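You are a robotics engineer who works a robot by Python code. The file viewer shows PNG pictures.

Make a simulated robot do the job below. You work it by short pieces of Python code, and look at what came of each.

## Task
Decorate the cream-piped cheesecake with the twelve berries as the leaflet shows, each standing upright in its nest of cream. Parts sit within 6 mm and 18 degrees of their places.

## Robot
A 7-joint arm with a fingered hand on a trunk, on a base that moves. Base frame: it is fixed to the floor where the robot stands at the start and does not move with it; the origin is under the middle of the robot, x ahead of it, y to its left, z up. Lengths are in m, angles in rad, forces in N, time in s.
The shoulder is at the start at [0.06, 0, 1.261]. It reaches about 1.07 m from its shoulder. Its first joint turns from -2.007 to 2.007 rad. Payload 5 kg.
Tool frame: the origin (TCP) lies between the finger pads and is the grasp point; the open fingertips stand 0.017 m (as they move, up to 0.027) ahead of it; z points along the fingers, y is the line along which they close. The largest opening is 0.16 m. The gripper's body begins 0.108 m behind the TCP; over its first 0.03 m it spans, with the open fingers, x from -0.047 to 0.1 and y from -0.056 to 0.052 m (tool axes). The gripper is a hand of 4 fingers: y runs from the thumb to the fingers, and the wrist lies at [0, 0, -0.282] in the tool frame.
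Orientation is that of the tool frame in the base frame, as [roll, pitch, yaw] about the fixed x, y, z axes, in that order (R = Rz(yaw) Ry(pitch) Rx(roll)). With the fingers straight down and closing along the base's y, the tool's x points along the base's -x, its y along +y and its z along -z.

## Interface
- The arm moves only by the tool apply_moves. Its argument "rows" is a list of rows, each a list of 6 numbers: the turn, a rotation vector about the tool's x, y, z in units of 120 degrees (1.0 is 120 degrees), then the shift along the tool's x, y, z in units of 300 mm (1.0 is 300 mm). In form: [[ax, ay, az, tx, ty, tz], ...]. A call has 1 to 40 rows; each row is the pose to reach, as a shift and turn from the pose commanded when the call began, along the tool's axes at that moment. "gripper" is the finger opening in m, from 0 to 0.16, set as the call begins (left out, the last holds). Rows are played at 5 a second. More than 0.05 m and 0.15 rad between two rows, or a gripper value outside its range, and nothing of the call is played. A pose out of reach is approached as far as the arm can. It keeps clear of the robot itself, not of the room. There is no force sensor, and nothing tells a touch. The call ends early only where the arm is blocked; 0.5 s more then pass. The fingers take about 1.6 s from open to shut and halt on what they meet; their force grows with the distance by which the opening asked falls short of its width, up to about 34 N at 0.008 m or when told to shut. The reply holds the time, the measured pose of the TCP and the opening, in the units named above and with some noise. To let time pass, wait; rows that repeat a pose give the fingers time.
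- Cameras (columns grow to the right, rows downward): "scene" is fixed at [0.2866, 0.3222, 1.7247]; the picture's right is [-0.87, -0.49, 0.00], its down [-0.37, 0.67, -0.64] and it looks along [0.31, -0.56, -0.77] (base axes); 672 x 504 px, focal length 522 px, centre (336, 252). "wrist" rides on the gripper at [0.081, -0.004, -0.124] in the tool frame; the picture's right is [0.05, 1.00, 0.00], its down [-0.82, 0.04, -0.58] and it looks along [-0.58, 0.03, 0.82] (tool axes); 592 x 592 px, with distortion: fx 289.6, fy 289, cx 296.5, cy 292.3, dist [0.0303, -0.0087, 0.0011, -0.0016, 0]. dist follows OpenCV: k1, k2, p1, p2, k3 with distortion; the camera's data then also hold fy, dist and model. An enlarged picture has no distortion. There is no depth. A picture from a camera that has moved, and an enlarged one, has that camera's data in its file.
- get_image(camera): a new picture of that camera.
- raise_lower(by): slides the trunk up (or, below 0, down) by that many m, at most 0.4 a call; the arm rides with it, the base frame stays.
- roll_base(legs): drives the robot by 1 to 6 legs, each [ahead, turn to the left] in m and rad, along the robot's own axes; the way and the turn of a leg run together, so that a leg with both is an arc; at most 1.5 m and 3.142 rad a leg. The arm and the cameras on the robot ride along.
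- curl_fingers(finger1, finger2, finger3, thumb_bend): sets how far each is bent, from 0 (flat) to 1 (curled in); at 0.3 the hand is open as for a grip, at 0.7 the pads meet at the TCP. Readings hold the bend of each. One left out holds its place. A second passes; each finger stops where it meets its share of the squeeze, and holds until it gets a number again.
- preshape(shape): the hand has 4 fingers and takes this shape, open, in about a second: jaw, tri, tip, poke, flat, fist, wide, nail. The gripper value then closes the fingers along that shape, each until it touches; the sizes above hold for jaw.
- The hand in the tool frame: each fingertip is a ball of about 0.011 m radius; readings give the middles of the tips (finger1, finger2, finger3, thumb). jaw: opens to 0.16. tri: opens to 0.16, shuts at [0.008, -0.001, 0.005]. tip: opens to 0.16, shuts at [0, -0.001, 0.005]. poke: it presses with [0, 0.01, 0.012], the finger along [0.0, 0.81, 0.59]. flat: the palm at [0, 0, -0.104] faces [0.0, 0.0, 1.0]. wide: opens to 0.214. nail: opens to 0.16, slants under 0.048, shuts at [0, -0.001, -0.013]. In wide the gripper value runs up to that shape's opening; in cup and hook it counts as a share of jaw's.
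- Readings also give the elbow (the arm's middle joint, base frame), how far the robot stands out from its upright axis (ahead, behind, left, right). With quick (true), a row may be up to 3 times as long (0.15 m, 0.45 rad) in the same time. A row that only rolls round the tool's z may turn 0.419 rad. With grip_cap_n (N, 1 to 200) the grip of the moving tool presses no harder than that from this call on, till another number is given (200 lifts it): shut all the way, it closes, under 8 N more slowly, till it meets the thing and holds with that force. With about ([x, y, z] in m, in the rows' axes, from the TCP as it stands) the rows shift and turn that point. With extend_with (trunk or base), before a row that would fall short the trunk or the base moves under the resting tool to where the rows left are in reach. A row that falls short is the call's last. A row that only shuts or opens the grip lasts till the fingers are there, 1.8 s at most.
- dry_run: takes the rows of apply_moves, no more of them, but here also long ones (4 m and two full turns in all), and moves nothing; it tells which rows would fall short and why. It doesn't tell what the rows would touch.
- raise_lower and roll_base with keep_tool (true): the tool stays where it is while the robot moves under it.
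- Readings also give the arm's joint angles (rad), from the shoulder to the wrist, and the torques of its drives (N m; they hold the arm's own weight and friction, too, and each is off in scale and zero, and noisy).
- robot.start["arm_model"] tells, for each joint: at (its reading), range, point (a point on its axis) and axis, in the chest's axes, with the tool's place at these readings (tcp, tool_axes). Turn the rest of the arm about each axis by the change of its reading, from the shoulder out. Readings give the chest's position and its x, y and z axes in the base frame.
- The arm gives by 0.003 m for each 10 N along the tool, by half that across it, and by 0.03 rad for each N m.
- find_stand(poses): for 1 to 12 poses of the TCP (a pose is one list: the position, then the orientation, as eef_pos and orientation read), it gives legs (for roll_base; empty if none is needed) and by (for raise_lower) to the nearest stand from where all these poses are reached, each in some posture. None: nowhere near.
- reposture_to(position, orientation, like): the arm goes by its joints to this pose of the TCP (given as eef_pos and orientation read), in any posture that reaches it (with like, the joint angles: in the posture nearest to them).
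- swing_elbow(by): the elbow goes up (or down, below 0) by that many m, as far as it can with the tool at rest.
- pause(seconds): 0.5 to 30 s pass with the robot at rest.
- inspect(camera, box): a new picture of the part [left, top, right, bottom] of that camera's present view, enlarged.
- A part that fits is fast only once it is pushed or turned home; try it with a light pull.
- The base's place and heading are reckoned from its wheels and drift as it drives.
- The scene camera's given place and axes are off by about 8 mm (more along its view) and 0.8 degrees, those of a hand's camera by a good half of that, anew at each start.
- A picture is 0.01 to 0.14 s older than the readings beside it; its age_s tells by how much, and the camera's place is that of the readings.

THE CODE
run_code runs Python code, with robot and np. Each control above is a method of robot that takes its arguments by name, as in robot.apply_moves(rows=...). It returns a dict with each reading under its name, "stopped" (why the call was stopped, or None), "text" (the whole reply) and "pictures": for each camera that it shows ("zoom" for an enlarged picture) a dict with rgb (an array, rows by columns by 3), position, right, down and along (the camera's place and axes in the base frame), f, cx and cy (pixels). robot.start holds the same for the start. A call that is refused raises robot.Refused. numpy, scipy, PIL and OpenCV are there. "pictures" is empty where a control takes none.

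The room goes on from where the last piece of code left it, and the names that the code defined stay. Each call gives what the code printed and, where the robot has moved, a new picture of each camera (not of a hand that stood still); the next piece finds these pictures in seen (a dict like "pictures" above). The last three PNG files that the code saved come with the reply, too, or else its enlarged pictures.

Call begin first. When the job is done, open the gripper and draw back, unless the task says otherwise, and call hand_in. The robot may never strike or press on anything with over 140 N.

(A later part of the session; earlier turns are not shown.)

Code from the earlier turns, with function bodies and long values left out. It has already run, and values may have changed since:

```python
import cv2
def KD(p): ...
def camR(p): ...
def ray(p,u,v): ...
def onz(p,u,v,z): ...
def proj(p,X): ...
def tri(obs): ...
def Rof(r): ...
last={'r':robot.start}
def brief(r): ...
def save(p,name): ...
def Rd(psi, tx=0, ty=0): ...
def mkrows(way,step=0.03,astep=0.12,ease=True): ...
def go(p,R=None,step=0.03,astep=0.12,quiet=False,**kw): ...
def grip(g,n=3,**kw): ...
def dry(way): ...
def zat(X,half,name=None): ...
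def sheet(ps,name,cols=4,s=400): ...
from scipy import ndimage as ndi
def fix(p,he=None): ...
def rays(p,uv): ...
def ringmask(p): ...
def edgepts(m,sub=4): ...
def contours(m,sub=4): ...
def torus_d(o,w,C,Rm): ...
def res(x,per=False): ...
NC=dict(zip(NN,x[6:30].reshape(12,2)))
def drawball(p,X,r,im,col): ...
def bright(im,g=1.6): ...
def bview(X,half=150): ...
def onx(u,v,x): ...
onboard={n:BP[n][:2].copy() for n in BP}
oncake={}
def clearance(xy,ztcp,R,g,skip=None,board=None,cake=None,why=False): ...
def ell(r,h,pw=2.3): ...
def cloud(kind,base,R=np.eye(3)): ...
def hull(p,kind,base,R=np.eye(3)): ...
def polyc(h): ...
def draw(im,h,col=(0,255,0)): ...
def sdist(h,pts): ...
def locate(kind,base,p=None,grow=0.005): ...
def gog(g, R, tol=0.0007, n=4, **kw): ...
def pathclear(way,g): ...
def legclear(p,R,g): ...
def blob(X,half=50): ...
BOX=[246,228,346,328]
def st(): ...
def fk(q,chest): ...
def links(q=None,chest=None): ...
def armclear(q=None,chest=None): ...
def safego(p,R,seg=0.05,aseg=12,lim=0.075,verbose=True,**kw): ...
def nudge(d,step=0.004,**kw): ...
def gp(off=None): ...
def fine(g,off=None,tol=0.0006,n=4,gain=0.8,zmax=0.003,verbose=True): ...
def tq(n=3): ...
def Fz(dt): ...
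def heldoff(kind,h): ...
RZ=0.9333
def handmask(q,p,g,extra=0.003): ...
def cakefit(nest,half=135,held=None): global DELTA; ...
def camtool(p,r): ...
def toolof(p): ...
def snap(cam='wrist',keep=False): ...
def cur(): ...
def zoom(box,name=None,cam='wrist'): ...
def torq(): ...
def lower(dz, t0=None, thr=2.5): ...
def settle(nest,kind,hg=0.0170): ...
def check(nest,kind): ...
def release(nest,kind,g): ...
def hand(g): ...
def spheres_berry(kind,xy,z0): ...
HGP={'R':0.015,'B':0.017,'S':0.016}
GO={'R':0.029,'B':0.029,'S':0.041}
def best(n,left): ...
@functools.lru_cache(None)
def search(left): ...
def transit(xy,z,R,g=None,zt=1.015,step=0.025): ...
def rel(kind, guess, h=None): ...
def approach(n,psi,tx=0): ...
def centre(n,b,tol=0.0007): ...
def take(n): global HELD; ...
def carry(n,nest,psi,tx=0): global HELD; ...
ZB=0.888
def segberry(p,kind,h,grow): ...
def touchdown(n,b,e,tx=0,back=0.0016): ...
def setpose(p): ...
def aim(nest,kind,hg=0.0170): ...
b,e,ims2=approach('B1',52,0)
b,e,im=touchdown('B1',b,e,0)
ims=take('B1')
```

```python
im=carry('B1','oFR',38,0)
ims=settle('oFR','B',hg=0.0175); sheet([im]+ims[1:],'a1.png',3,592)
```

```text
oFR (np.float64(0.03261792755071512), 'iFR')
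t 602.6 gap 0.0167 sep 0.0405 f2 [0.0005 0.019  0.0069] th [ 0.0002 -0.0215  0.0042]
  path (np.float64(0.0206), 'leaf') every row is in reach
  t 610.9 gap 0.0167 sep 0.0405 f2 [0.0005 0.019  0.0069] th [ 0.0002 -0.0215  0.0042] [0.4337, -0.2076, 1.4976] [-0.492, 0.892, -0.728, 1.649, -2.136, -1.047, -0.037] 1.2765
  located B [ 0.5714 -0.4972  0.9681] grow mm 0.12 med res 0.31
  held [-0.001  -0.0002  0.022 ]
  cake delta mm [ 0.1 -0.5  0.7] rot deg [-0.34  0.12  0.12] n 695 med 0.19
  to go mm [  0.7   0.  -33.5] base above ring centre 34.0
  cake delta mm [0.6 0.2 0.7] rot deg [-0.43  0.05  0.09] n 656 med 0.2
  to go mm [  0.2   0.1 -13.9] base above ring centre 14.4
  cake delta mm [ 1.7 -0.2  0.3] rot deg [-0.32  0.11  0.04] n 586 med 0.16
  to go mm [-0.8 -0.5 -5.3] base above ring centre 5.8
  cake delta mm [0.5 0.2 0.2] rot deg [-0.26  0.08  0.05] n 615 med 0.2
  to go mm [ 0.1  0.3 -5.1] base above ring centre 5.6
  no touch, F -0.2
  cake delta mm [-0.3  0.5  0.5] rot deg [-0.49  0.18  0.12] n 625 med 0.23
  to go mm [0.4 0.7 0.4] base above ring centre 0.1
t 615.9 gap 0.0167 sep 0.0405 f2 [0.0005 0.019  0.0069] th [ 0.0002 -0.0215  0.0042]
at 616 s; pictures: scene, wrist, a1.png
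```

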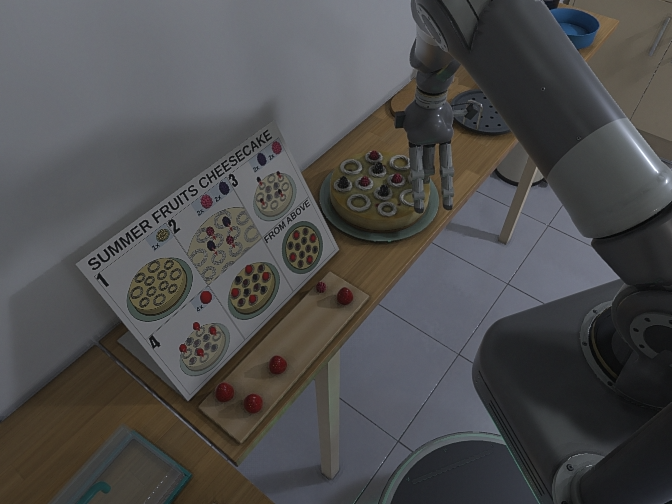

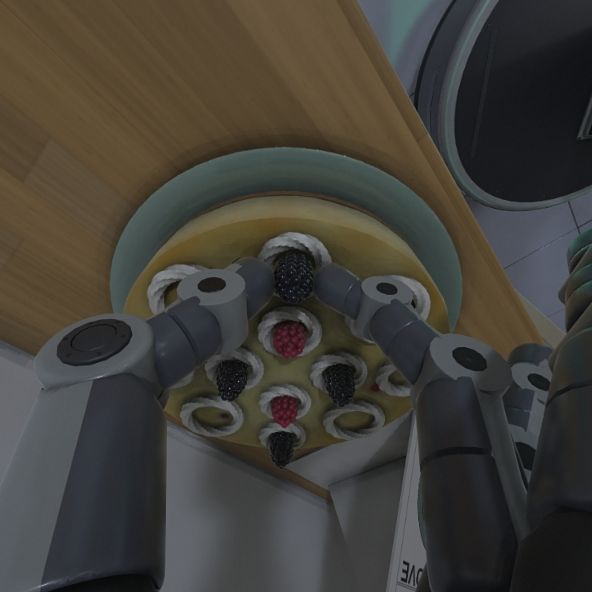

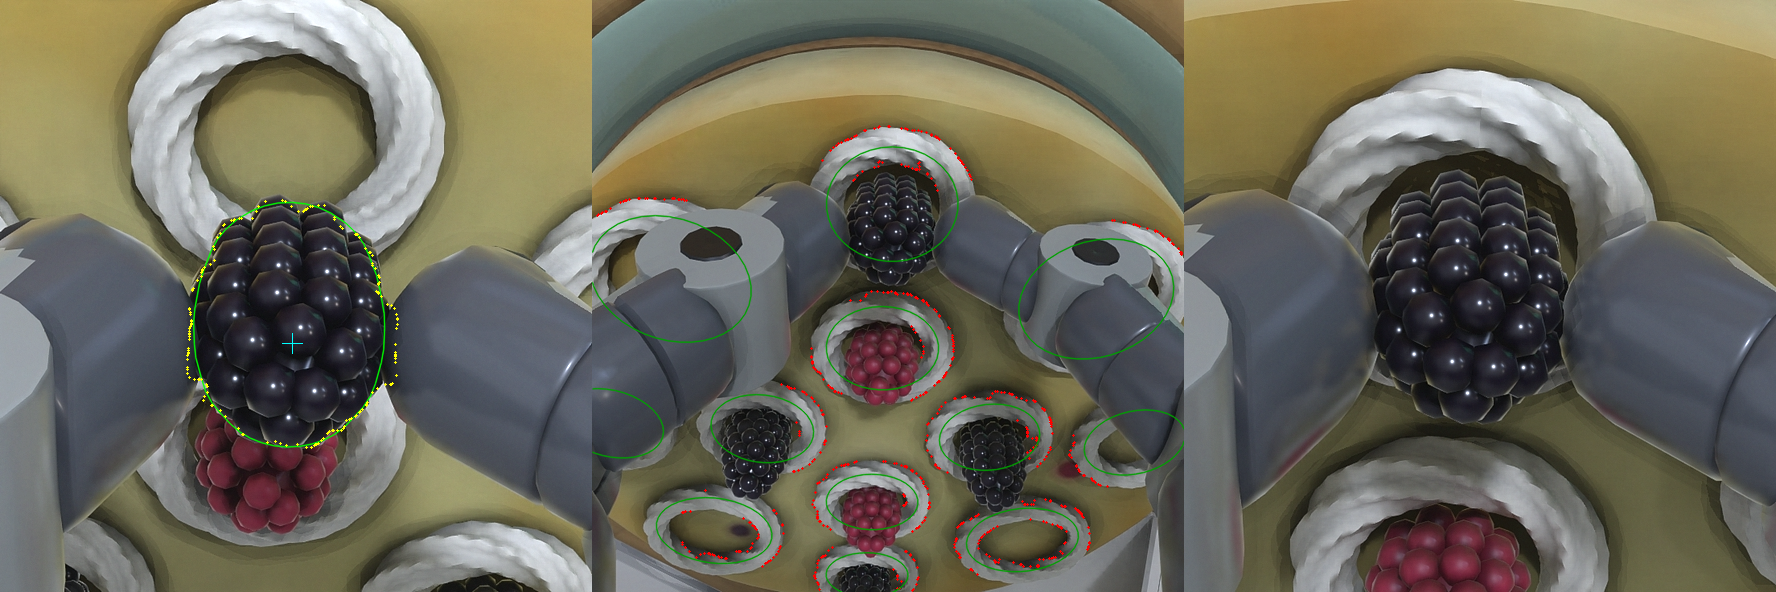

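```python
ims=release('oFR','B',0.028)
b,e,ims2=approach('R1',20,0); sheet([ims[0],ims[1],ims2[2]],'a1.png',3,592)
```

```text
t 617.5 gap 0.0261 sep 0.0525 f2 [0.     0.025  0.0064] th [-0.0005 -0.0275  0.0037]
  cake delta mm [ 0.7 -0.3  0.9] rot deg [-0.38  0.29  0.19] n 710 med 0.18
  located B [ 0.571  -0.4986  0.9299] grow mm 1.3 med res 0.46
  oFR offset from nest centre mm [-1.6 -1.7]
R1 (np.float64(0.01370690174110224), 'leaf')
  path (np.float64(0.0358), 'oFR') every row is in reach
  t 626.5 gap 0.0268 sep 0.0527 f2 [-0.0008  0.0252  0.0068] th [-0.0005 -0.0275  0.0037] [0.4097, 0.0013, 1.52] [-1.185, 0.808, -0.707, 1.986, -2.079, -0.784, 0.649] 1.2743
  located R [ 0.6188 -0.1585  0.888 ] grow mm -0.14 med res 0.34
  berry - pinch mm [ -0.9  -3.2 -54.6]
  located R [ 0.6194 -0.1596  0.888 ] grow mm -0.15 med res 0.38
  berry - pinch mm [ -0.1   0.6 -33.4]
  located R [ 0.6188 -0.1588  0.888 ] grow mm -0.17 med res 0.35
  berry - pinch mm [  0.9  -0.3 -23.2]
t 628.4 gap 0.0268 sep 0.0527 f2 [-0.0008  0.0252  0.0068] th [-0.0005 -0.0275  0.0037]
at 628 s; pictures: scene, wrist, a1.png
```

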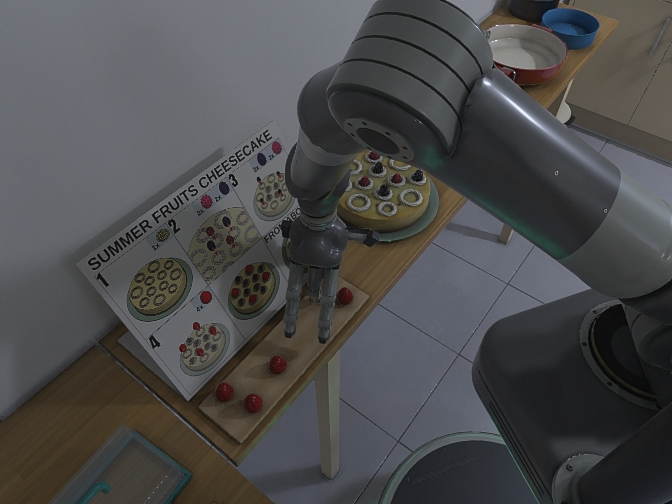

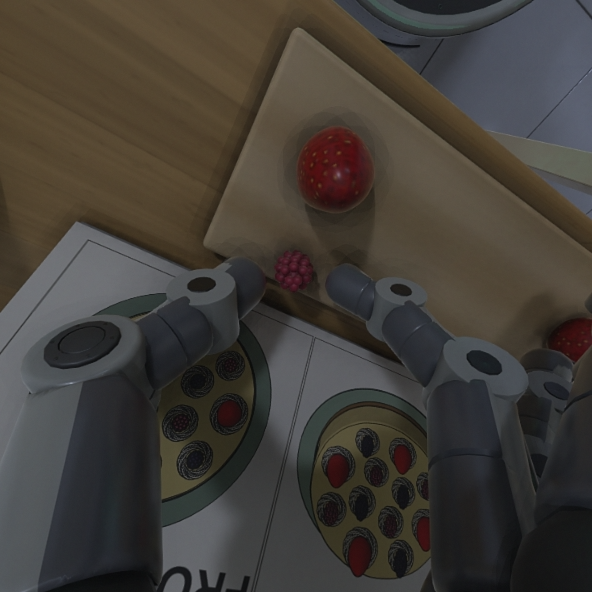

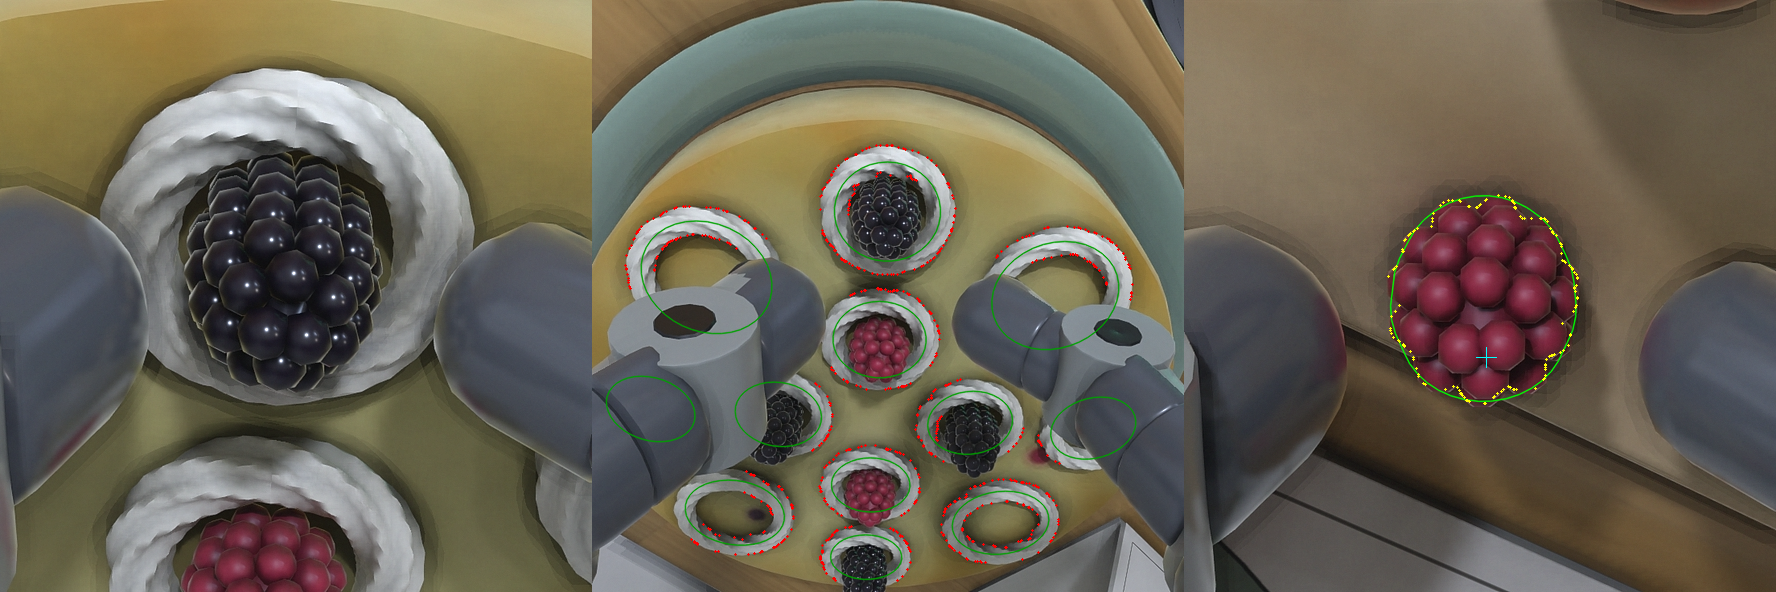

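```python
b,e,im=touchdown('R1',b,e,0)
assert np.linalg.norm(e[:2])<0.0013
ims=take('R1'); sheet([im]+ims,'a1.png',3,400)
print([(p,round(1000*float(clearance(NC['oFL'],RZ+0.022,Rd(p),0.028,'oFL')))) for p in range(-25,135,10)])
```

```text
touch after 7.8 mm, F 3.2
  nominal height at touch 14.4 expected 13.8 read z 0.9030685340897476
  F -0.4
  located R [ 0.6199 -0.158   0.8892] grow mm -0.21 med res 0.38
  berry - pinch mm [ -0.9  -1.5 -15.3]
  located R [ 0.618  -0.1584  0.8884] grow mm -0.14 med res 0.31
  berry - pinch mm [  0.4   1.3 -15.3]
Traceback (most recent call last):
  File "code85", line 2, in <module>
    assert np.linalg.norm(e[:2])<0.0013
           ^^^^^^^^^^^^^^^^^^^^^^^^^^^^
AssertionError
at 634 s; pictures: scene, wrist, 1336_zoom.png, 1340_zoom.png
```

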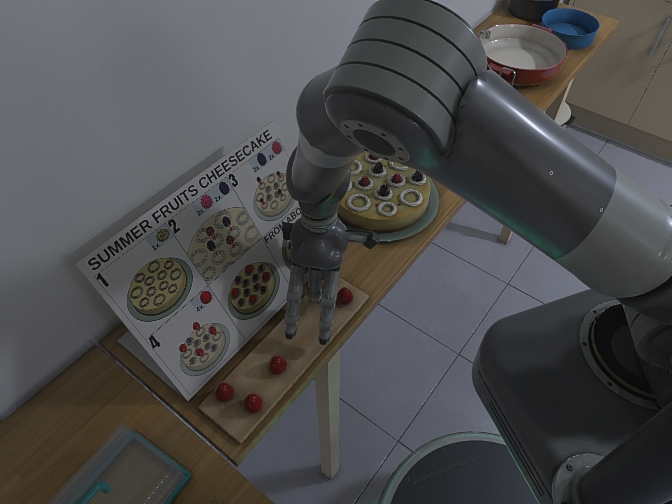

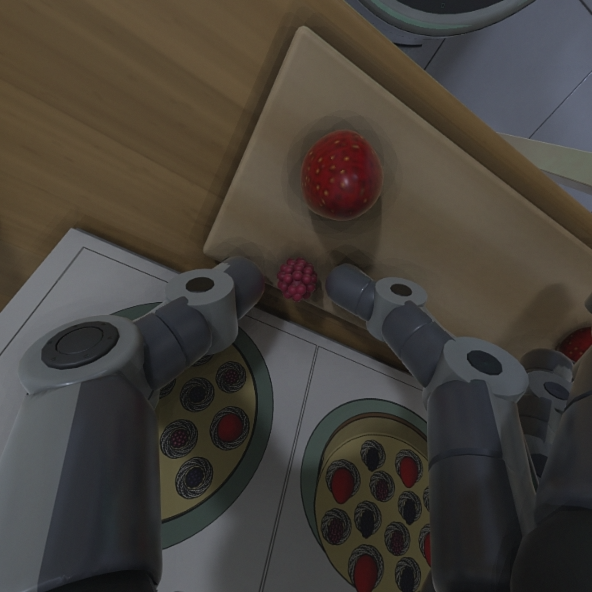

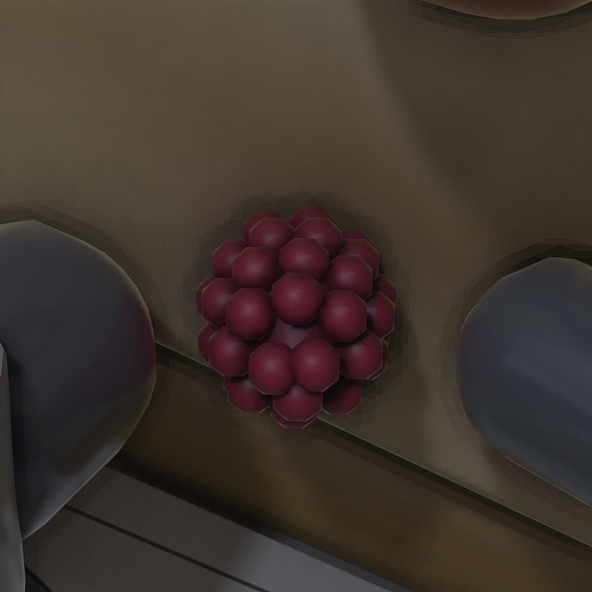

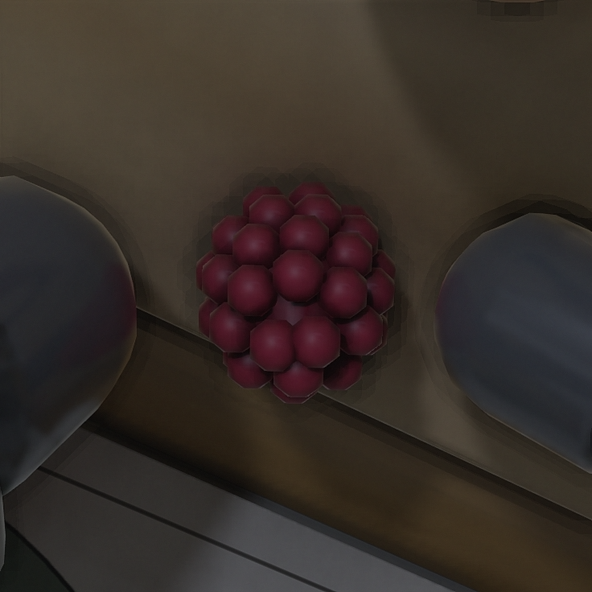

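```python
nudge(np.r_[e[:2]*0.55,0]); b,e,im=rel('R',b,h=0.0153)
assert np.linalg.norm(e[:2])<0.0013
ims=take('R1'); sheet([im]+ims,'a1.png',3,400)
print([(p,round(1000*float(clearance(NC['oFL'],RZ+0.022,Rd(p),0.028,'oFL')))) for p in range(-25,135,10)])
```

```text
located R [ 0.6188 -0.1583  0.89  ] grow mm -0.15 med res 0.33
  berry - pinch mm [  0.   -0.6 -15.3]
t 636.3 gap 0.0170 sep 0.0398 f2 [0.0001 0.0181 0.0066] th [-0.0006 -0.0217  0.0044]
t 637.1 gap 0.0170 sep 0.0398 f2 [0.0001 0.0181 0.0066] th [-0.0006 -0.0217  0.0044]
t 641.1 gap 0.0170 sep 0.0398 f2 [0.0001 0.0181 0.0066] th [-0.0006 -0.0217  0.0044]
  located R [ 0.619  -0.1593  0.8935] grow mm -0.08 med res 0.37
  held [-0.001  -0.0005  0.02  ]
[(-25, 4), (-15, 15), (-5, 11), (5, 6), (15, 2), (25, -1), (35, -3), (45, -3), (55, 0), (65, 3), (75, 8), (85, 12), (95, 17), (105, 22), (115, 26), (125, 30)]
at 641 s; pictures: scene, wrist, a1.png
```

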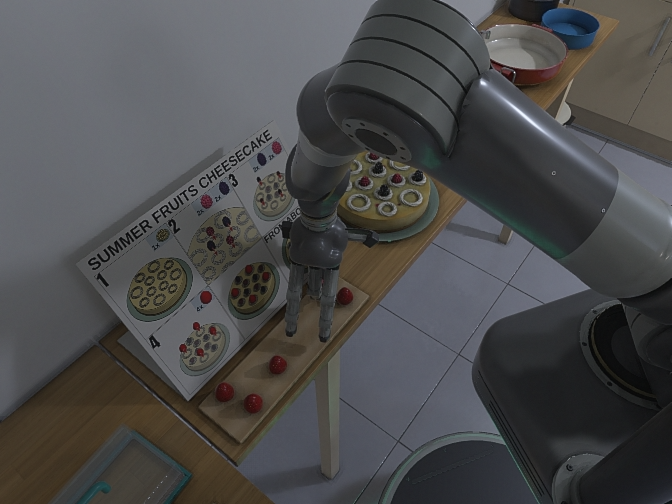

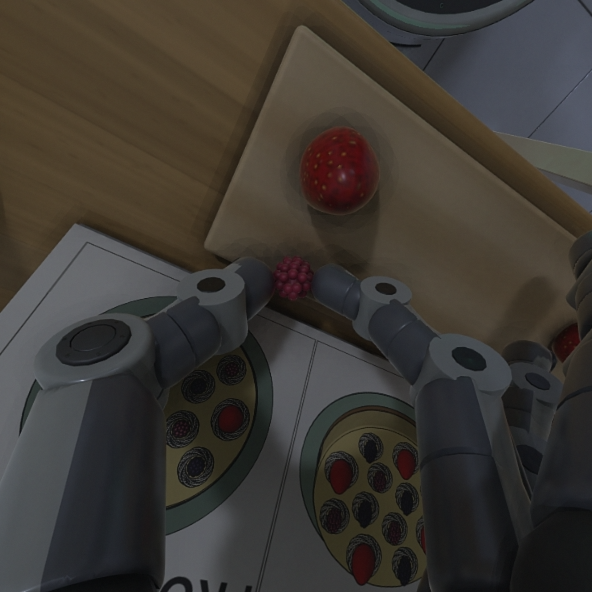

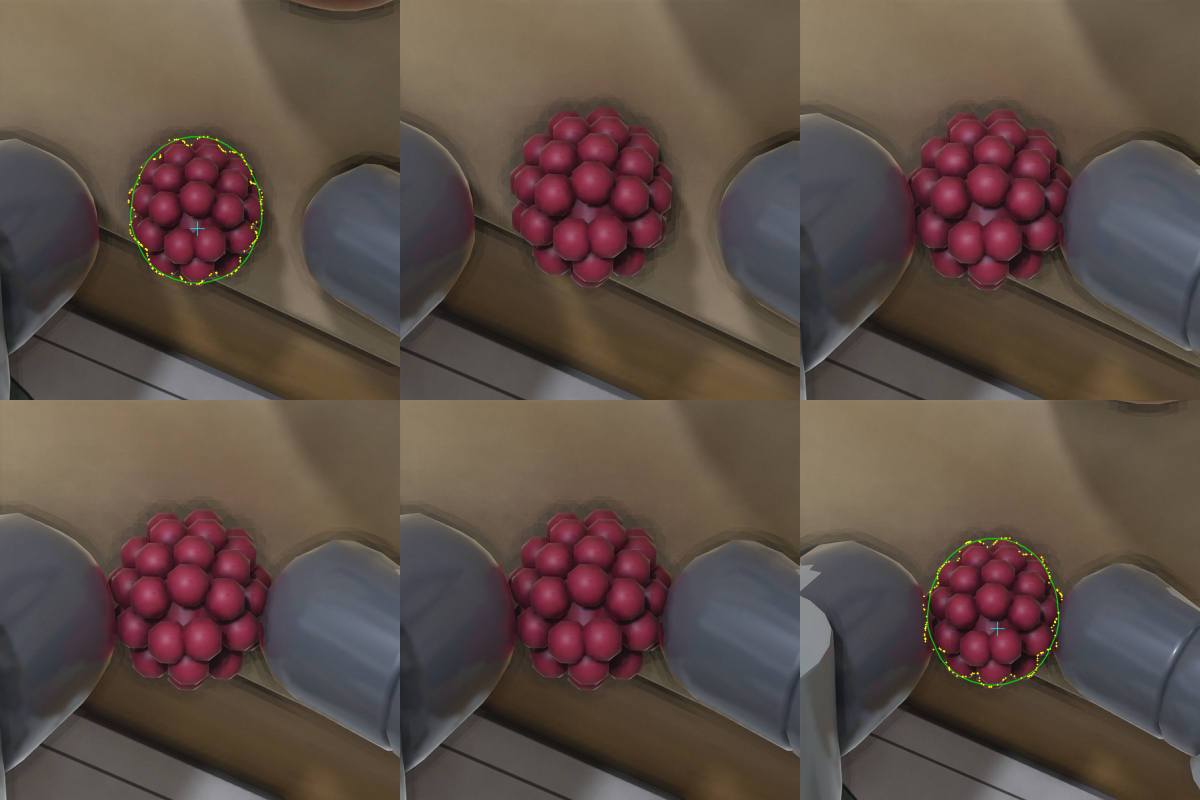

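```python
im=carry('R1','oFL',110,0)
ims=settle('oFL','R',hg=0.0173); sheet([im]+ims[1:],'a1.png',3,592)
```

```text
oFL (np.float64(0.023952910830413475), 'iFL')
t 642.5 gap 0.0170 sep 0.0398 f2 [0.0001 0.0181 0.0066] th [-0.0006 -0.0217  0.0044]
  path (np.float64(0.0286), 'leaf') every row is in reach
  t 649.9 gap 0.0171 sep 0.0398 f2 [0.0001 0.0181 0.0066] th [-0.0006 -0.0217  0.0044] [0.3978, -0.1681, 1.5514] [-0.576, 0.7, -0.515, 1.868, -2.416, -0.822, -1.068] 1.2743
  located R [ 0.5857 -0.377   0.9714] grow mm -0.48 med res 0.55
  held [-0.001  -0.0001  0.02  ]
  cake delta mm [ 1.8 -0.2  0. ] rot deg [-0.52 -0.07  0.11] n 1213 med 0.16
  to go mm [  1.7  -2.8 -35.8] base above ring centre 38.1
  cake delta mm [ 1.4 -0.7  1.1] rot deg [-0.02 -0.03  0.09] n 997 med 0.17
  to go mm [ -1.2   0.8 -13.9] base above ring centre 16.2
  cake delta mm [ 1.6 -0.2  0.4] rot deg [-0.37 -0.05  0.16] n 972 med 0.18
  to go mm [ 1.9 -0.1 -5. ] base above ring centre 7.3
  cake delta mm [ 1.6 -0.5 -0.3] rot deg [-0.1  -0.02  0.1 ] n 932 med 0.18
  to go mm [-0.6  0.5 -3.8] base above ring centre 6.1
  no touch, F 0.9
  cake delta mm [ 0.8  0.2 -0.4] rot deg [-0.69 -0.11  0.12] n 895 med 0.18
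  to go mm [-0.7 -0.9 -0.2] base above ring centre 2.5
t 654.6 gap 0.0171 sep 0.0398 f2 [0.0001 0.0181 0.0066] th [-0.0006 -0.0217  0.0044]
at 655 s; pictures: scene, wrist, a1.png
```

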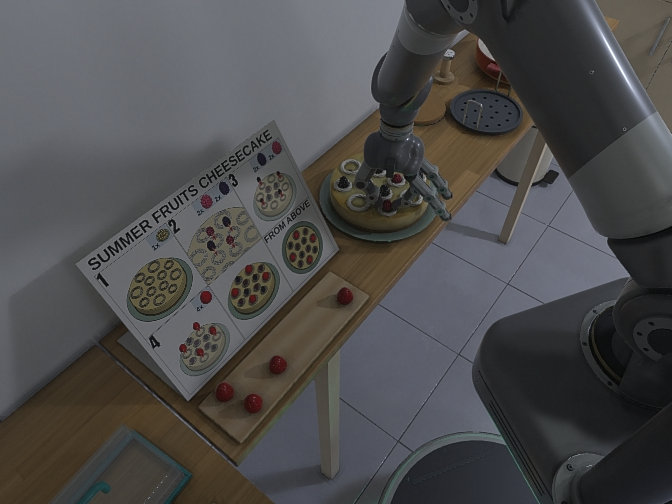

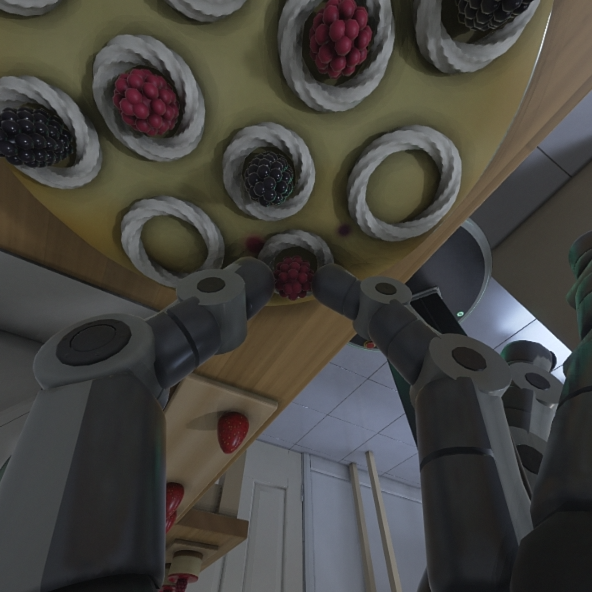

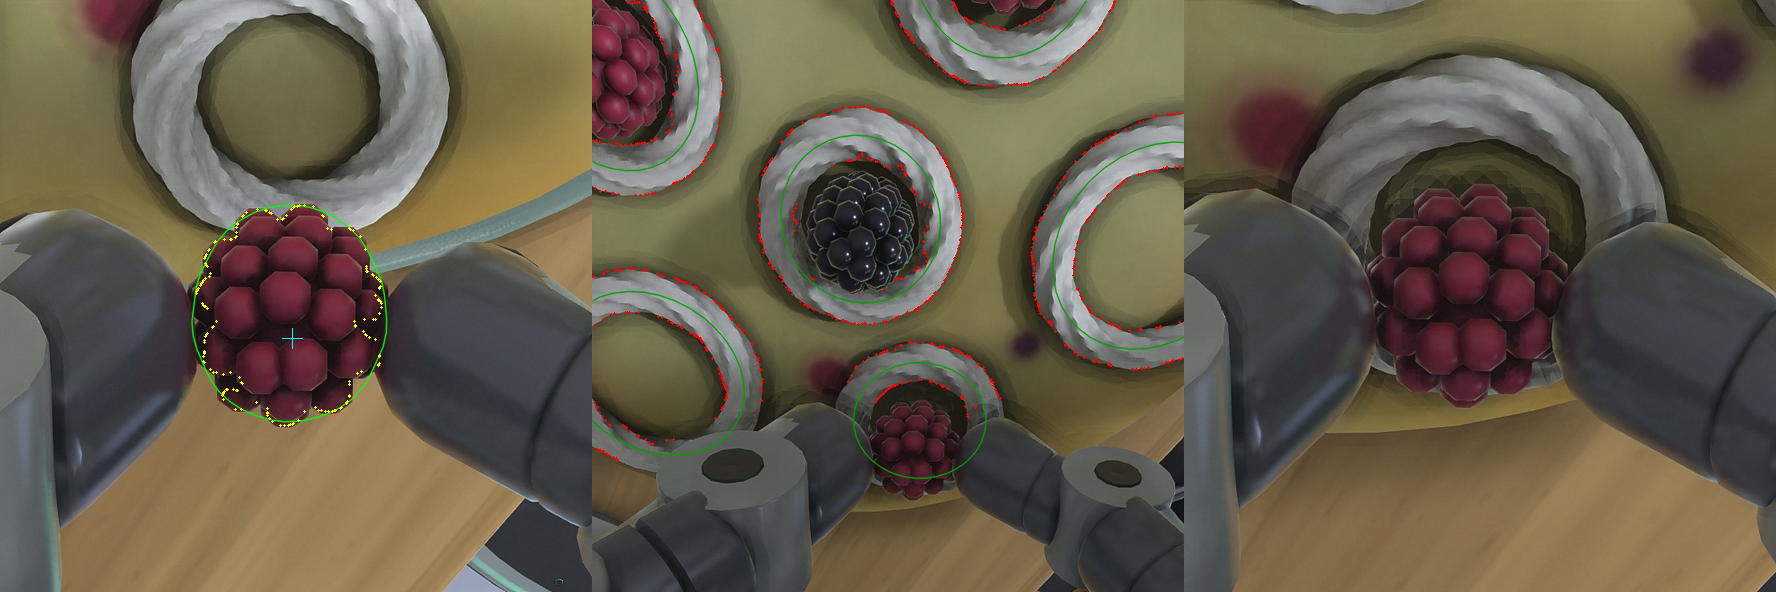

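```python
nudge((-0.0004,-0.0005,-0.0003))
ims=release('oFL','R',0.028); sheet(ims,'a1.png',3,592)
P3=list(range(-30,136,5))
for order in (['SB','SL','SR','SF'],['SB','SR','SL','SF'],['SL','SB','SR','SF']):
    ck=dict(oncake); print(order)
    for n in order:
        cs=sorted([(round(1000*float(c[0]),1),p,tx,c[1]) for p in P3 for tx in (0,) for c in [clearance(NC[n],RZ+0.0215,Rd(p,tx),0.039,n,cake=ck,why=True)]],reverse=True)
        print('  ',n,cs[:6]); ck[n]='S'
```

```text
t 656.6 gap 0.0267 sep 0.0526 f2 [0.0002 0.0254 0.0067] th [ 0.0002 -0.0272  0.0045]
  cake delta mm [ 1.4 -0.8 -0.5] rot deg [-0.67 -0.39  0.06] n 1151 med 0.15
  located R [ 0.5869 -0.3808  0.9285] grow mm -0.31 med res 0.37
  oFL offset from nest centre mm [-0.  -0.3]
['SB', 'SL', 'SR', 'SF']
   SB [(9.8, 35, 0, 'oBL'), (9.6, 40, 0, 'iBL'), (7.3, 30, 0, 'oBL'), (7.2, 70, 0, 'wall'), (6.9, -30, 0, 'wall'), (6.5, -25, 0, 'wall')]
   SL [(10.9, 120, 0, 'oFL'), (10.8, 40, 0, 'iBL'), (10.2, 85, 0, 'oBL'), (9.6, 90, 0, 'oFL'), (9.3, 125, 0, 'iFL'), (9.1, 115, 0, 'oFL')]
   SR [(10.6, 40, 0, 'oFR'), (10.5, 120, 0, 'oBR'), (9.7, 85, 0, 'oFR'), (9.6, 90, 0, 'oBR'), (9.1, 115, 0, 'oBR'), (9.1, 35, 0, 'iFR')]
   SF [(10.8, -10, 0, 'oFL'), (10.7, 135, 0, 'iFL'), (10.7, 80, 0, 'iFR'), (10.2, 35, 0, 'oFR'), (9.3, 40, 0, 'iFR'), (9.1, 85, 0, 'iFL')]
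['SB', 'SR', 'SL', 'SF']
   SB [(9.8, 35, 0, 'oBL'), (9.6, 40, 0, 'iBL'), (7.3, 30, 0, 'oBL'), (7.2, 70, 0, 'wall'), (6.9, -30, 0, 'wall'), (6.5, -25, 0, 'wall')]
   SR [(10.6, 40, 0, 'oFR'), (10.5, 120, 0, 'oBR'), (9.7, 85, 0, 'oFR'), (9.6, 90, 0, 'oBR'), (9.1, 115, 0, 'oBR'), (9.1, 35, 0, 'iFR')]
   SL [(10.9, 120, 0, 'oFL'), (10.8, 40, 0, 'iBL'), (10.2, 85, 0, 'oBL'), (9.6, 90, 0, 'oFL'), (9.3, 125, 0, 'iFL'), (9.1, 115, 0, 'oFL')]
   SF [(10.8, -10, 0, 'oFL'), (10.7, 135, 0, 'iFL'), (10.7, 80, 0, 'iFR'), (10.2, 35, 0, 'oFR'), (9.3, 40, 0, 'iFR'), (9.1, 85, 0, 'iFL')]
['SL', 'SB', 'SR', 'SF']
   SL [(10.9, 120, 0, 'oFL'), (10.8, 40, 0, 'iBL'), (10.2, 85, 0, 'oBL'), (9.6, 90, 0, 'oFL'), (9.3, 125, 0, 'iFL'), (9.1, 115, 0, 'oFL')]
   SB [(7.2, 70, 0, 'wall'), (6.9, -30, 0, 'wall'), (6.5, -25, 0, 'wall'), (5.6, 125, 0, 'iBR'), (4.9, -20, 0, 'wall'), (4.6, 75, 0, 'iFL')]
   SR [(10.6, 40, 0, 'oFR'), (10.5, 120, 0, 'oBR'), (9.7, 85, 0, 'oFR'), (9.6, 90, 0, 'oBR'), (9.1, 115, 0, 'oBR'), (9.1, 35, 0, 'iFR')]
   SF [(10.8, -10, 0, 'oFL'), (10.7, 135, 0, 'iFL'), (10.7, 80, 0, 'iFR'), (10.2, 35, 0, 'oFR'), (9.3, 40, 0, 'iFR'), (9.1, 85, 0, 'iFL')]
at 659 s; pictures: scene, wrist, a1.png
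```

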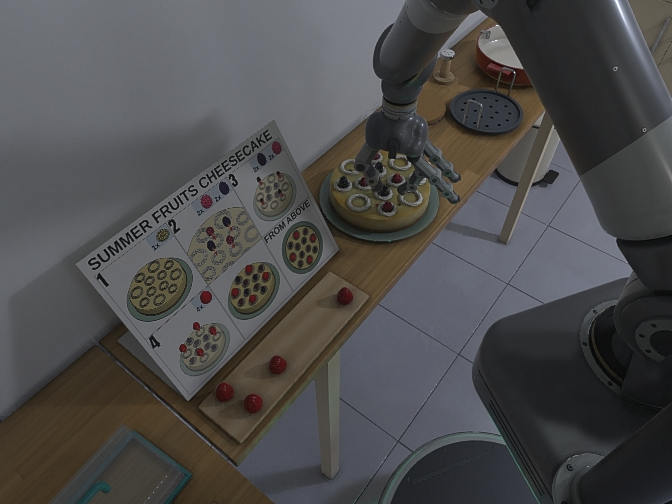

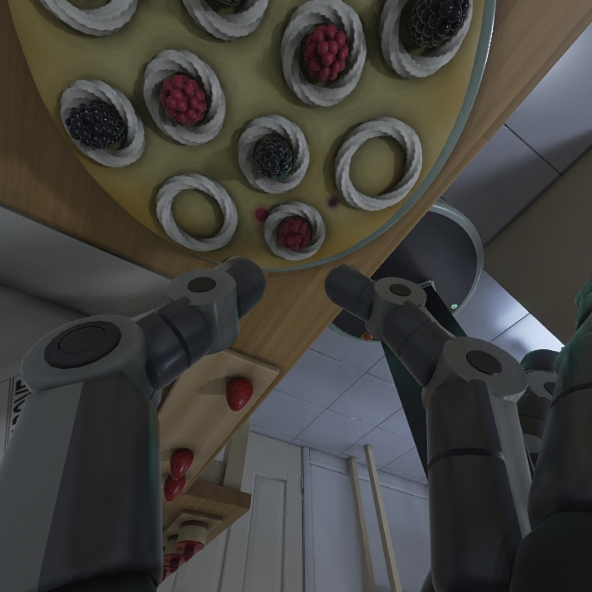

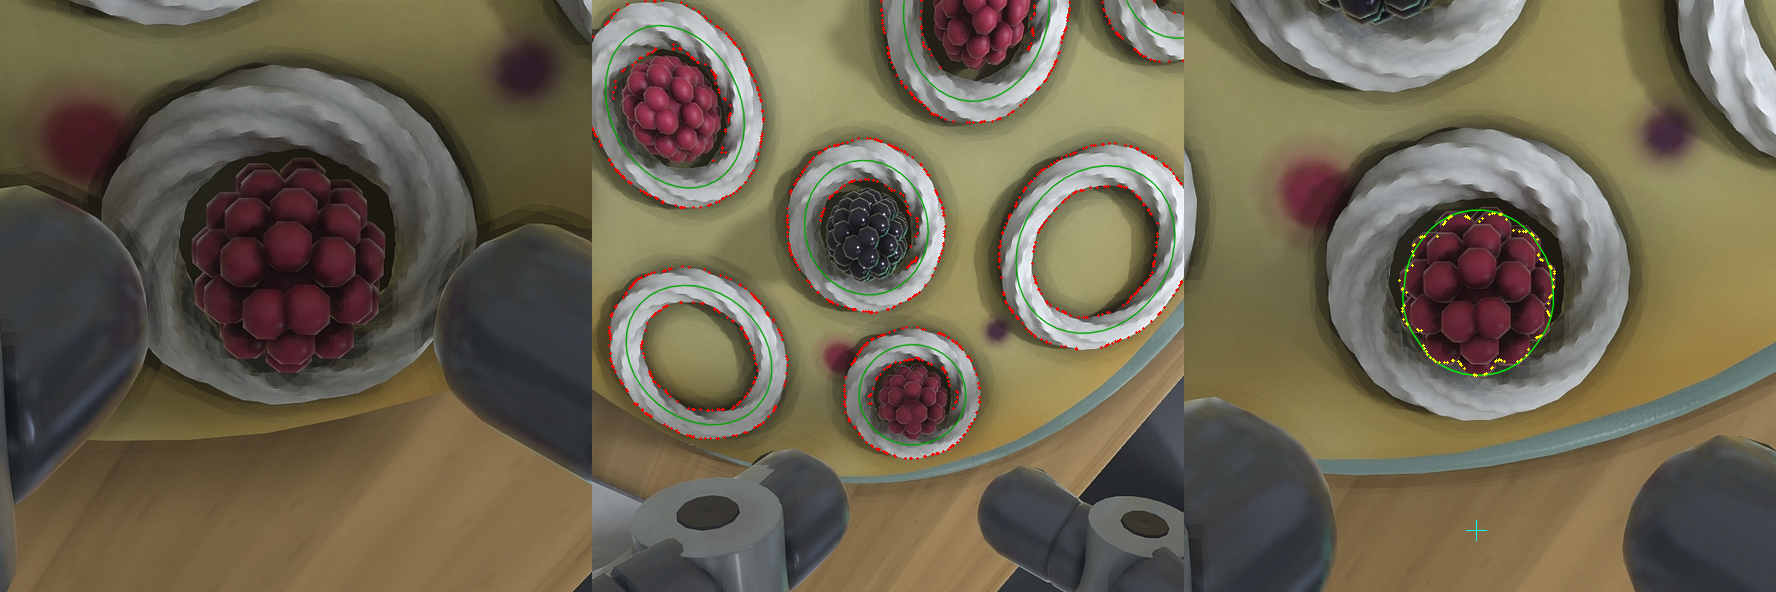

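```python
_seg=segberry
def segberry(p,kind,h,grow):
    if kind!='S': return _seg(p,kind,h,grow)
    roi=np.zeros(p['rgb'].shape[:2],np.uint8); cv2.fillConvexPoly(roi,np.int32(h),1)
    core=roi>0; roi=ndi.distance_transform_edt(roi==0)<=grow
    im=cv2.GaussianBlur(p['rgb'],(0,0),1.5).astype(float)+1; m=(im[...,0]/im[...,1]>1.5)
    m=cv2.morphologyEx((m&roi).astype(np.uint8),cv2.MORPH_CLOSE,cv2.getStructuringElement(2,(11,11)))
    m=ndi.binary_fill_holes(m); m=cv2.morphologyEx(m.astype(np.uint8),cv2.MORPH_OPEN,cv2.getStructuringElement(2,(25,25)))
    lab,n=ndi.label(m); k=np.argmax([((lab==i+1)&core).sum() for i in range(n)])+1
    return lab==k
GO['S']=0.042
b,e,ims=approach('S1',35,0); sheet(ims,'a1.png',3,592)
```

```text
S1 (np.float64(0.05056578204067261), 'leaf')
  path (np.float64(0.0395), 'oFL') every row is in reach
  t 665.0 gap 0.0402 sep 0.0634 f2 [0.0004 0.0306 0.0066] th [ 0.0001 -0.0328  0.0046] [0.3826, -0.0131, 1.5521] [-1.189, 0.698, -0.695, 2.152, -2.133, -0.684, 0.316] 1.276
  located S [ 0.5672 -0.1619  0.888 ] grow mm -0.15 med res 0.19
  berry - pinch mm [  1.4  -2.2 -65.3]
  located S [ 0.567 -0.162  0.888] grow mm -0.17 med res 0.27
  berry - pinch mm [ -0.2  -0.9 -42.8]
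  located S [ 0.5659 -0.163   0.888 ] grow mm -0.21 med res 0.36
  berry - pinch mm [  0.1   0.4 -21.1]
t 667.7 gap 0.0402 sep 0.0634 f2 [0.0004 0.0306 0.0066] th [ 0.0001 -0.0328  0.0046]
at 668 s; pictures: scene, wrist, a1.png
```

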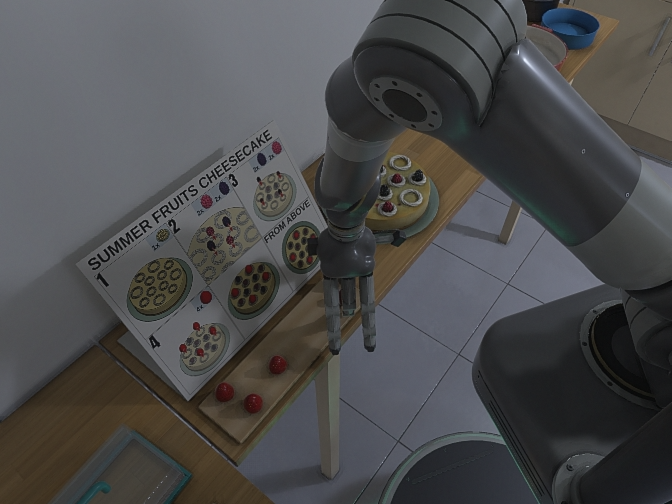

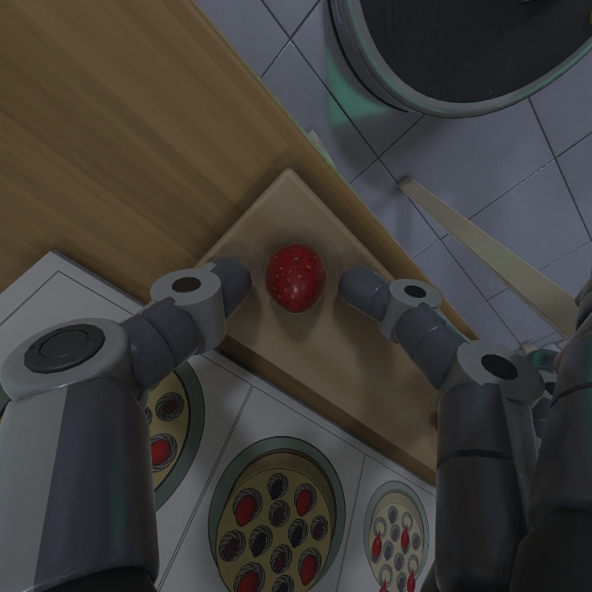

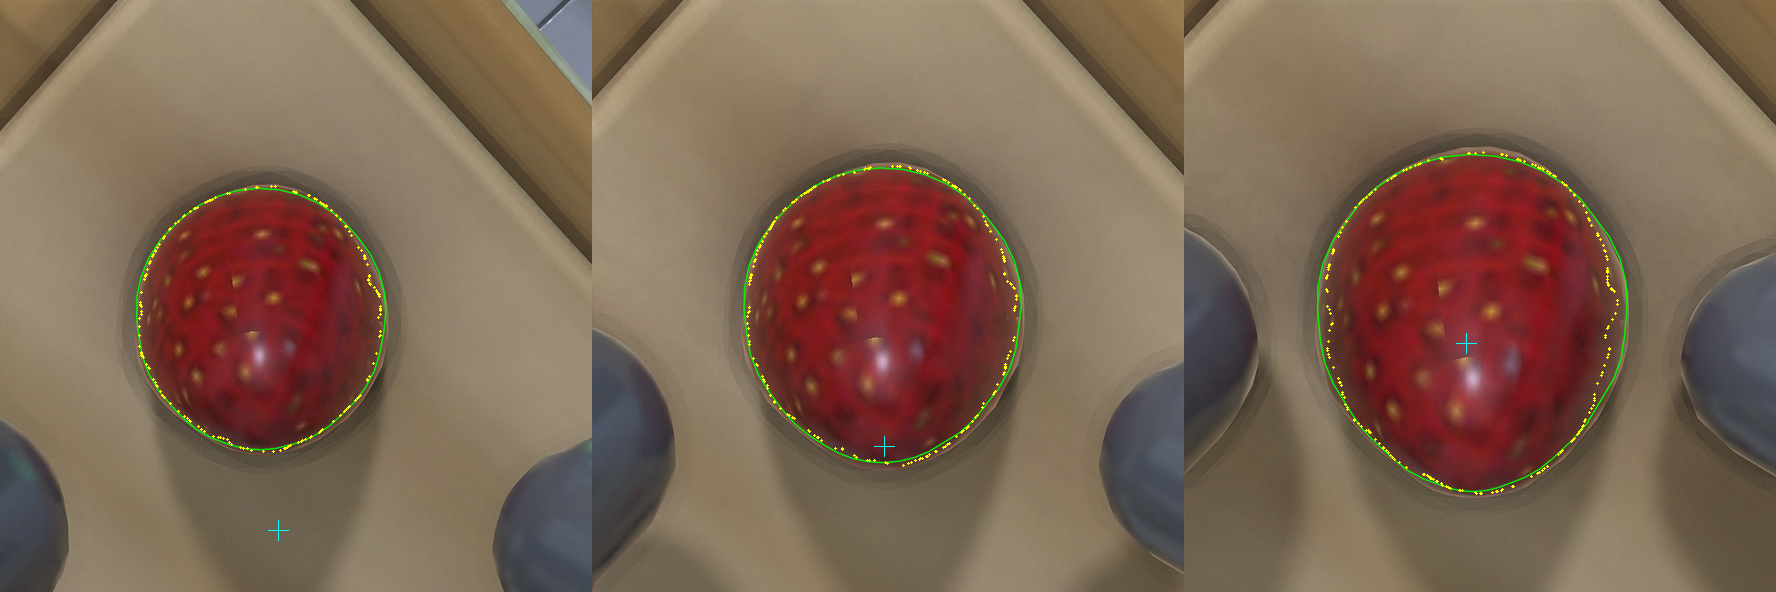

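```python
HGP['S']=0.017
def centre(n,b,tol=0.0007):
    kind=n[0]
    for i in range(3):
        b,e,im=rel(kind,b,h=HGP[kind]+0.0003)
        if np.linalg.norm(e[:2])<tol or i==2: break
        nudge(np.r_[e[:2]*0.65,0])
    return b,e,im
b,e,im=touchdown('S1',b,e,0)
assert np.linalg.norm(e[:2])<0.0013
ims=take('S1')
for k in range(2): nudge((0.012,0,0),0.012); nudge((-0.012,0,0),0.012)
last['r']=robot.pause(seconds=4); print(st())
sheet(ims[:4]+[bright(zoom(BOX)['rgb'],1.6),ims[4]],'a1.png',3,400)
```

```text
touch after 5.8 mm, F 2.9
  nominal height at touch 15.3 expected 13.8 read z 0.9018066483378883
  F -2.2
  located S [ 0.5664 -0.1625  0.8887] grow mm -0.21 med res 0.29
  berry - pinch mm [ -1.1   0.7 -17.3]
  located S [ 0.5668 -0.1629  0.8893] grow mm -0.41 med res 0.33
  berry - pinch mm [ -0.4  -0.2 -17.3]
t 674.3 gap 0.0274 sep 0.0515 f2 [-0.0002  0.024   0.0067] th [-0.0001 -0.0275  0.0047]
t 675.2 gap 0.0274 sep 0.0515 f2 [-0.0002  0.024   0.0067] th [-0.0001 -0.0275  0.0047]
t 679.2 gap 0.0274 sep 0.0515 f2 [-0.0002  0.024   0.0067] th [-0.0001 -0.0275  0.0047]
  located S [ 0.5658 -0.1622  0.8947] grow mm -0.35 med res 0.3
  held [-0.0006  0.0001  0.022 ]
t 686.0 gap 0.0274 sep 0.0515 f2 [-0.0002  0.024   0.0067] th [-0.0001 -0.0275  0.0047]
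at 686 s; pictures: scene, wrist, a1.png
```

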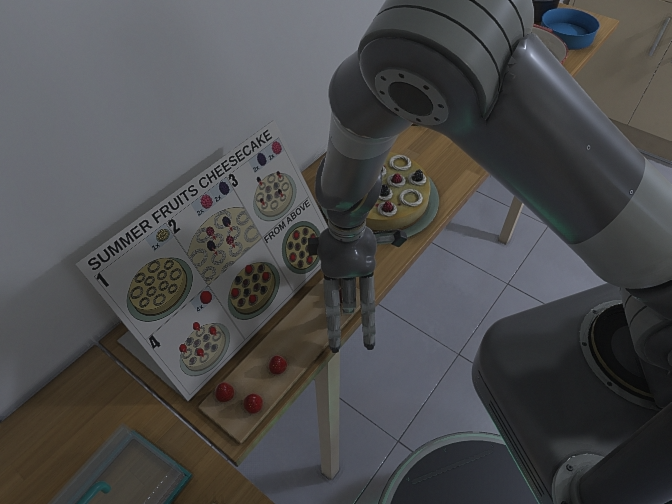

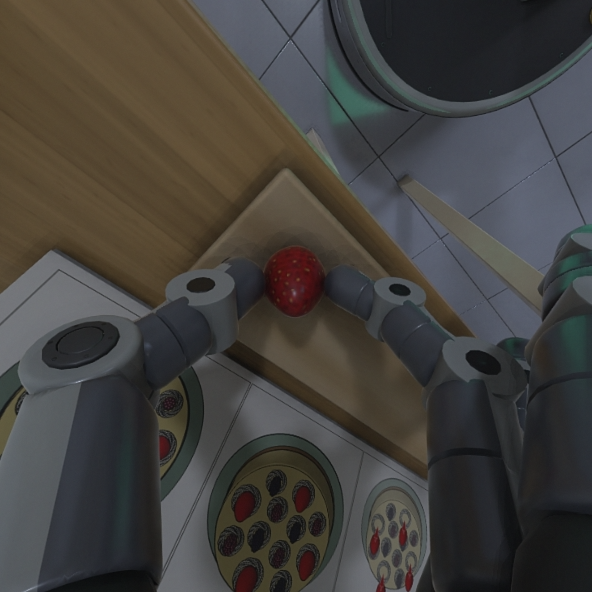

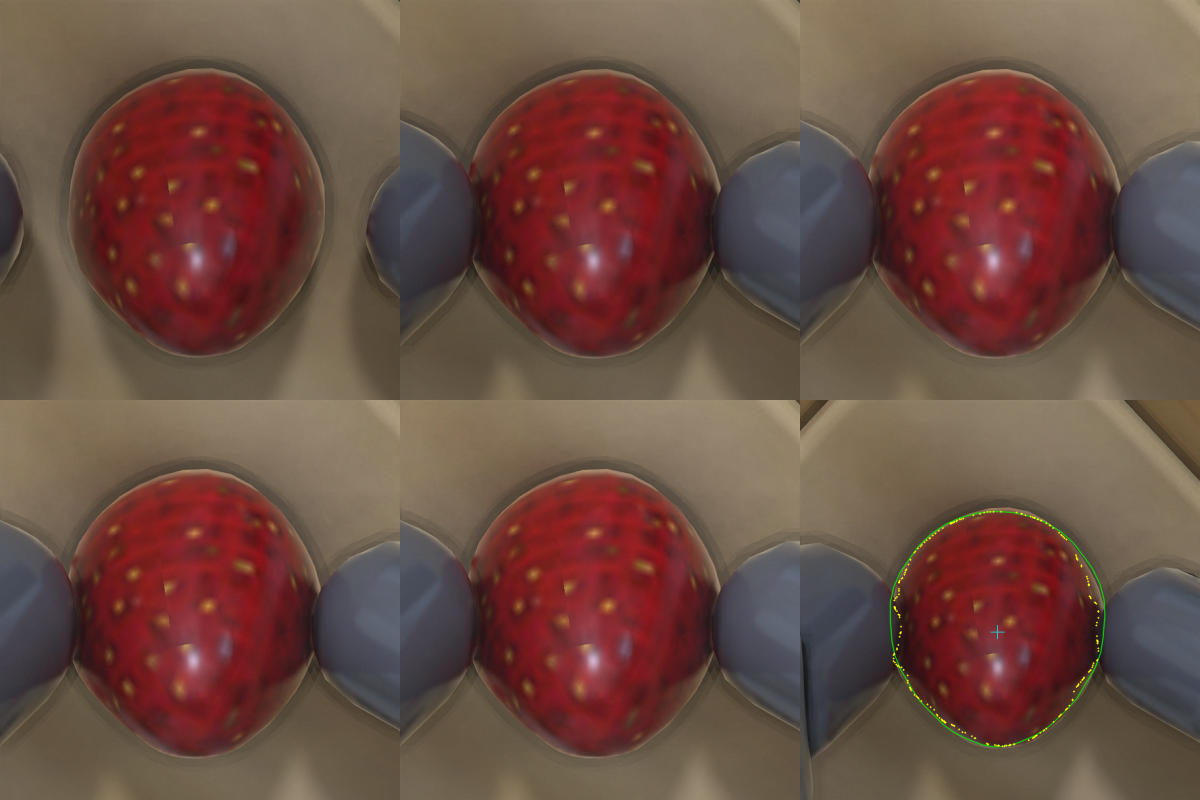

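```python
GO['S']=0.039
im=carry('S1','SB',37,0)
ims=settle('SB','S',hg=0.0168); sheet([im]+ims[1:],'a1.png',3,592)
```

```text
SB (np.float64(0.011135685869950144), 'iBL')
t 687.3 gap 0.0274 sep 0.0515 f2 [-0.0002  0.024   0.0067] th [-0.0001 -0.0275  0.0047]
  path (np.float64(0.0245), 'wall') every row is in reach
  t 694.8 gap 0.0276 sep 0.0515 f2 [-0.0002  0.024   0.0067] th [-0.0001 -0.0275  0.0047] [0.4698, -0.1927, 1.4387] [-0.546, 1.052, -0.684, 1.241, -2.117, -1.264, 0.38] 1.2754
  located S [ 0.7178 -0.455   0.976 ] grow mm -0.51 med res 0.38
  held [-0.0004  0.0003  0.022 ]
  cake delta mm [ 0.9 -3.6  1. ] rot deg [-0.37  0.27  0.3 ] n 1118 med 0.16
  to go mm [ -0.4  -3.  -42. ] base above ring centre 41.8
  cake delta mm [ 0.8 -1.9  0.9] rot deg [-0.37  0.68  0.32] n 973 med 0.17
  to go mm [ -0.5   0.2 -15.1] base above ring centre 14.9
  cake delta mm [ 0.4 -2.   0.7] rot deg [-0.17  0.87  0.23] n 947 med 0.2
  to go mm [-0.1 -0.2 -4.4] base above ring centre 4.2
  no touch, F 0.5
  cake delta mm [ 1.1 -4.2  0.4] rot deg [-0.5   0.7   0.18] n 882 med 0.23
  to go mm [-0.2 -0.1  0.2] base above ring centre -0.4
t 699.1 gap 0.0276 sep 0.0515 f2 [-0.0002  0.024   0.0067] th [-0.0001 -0.0275  0.0047]
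at 699 s; pictures: scene, wrist, a1.png
```

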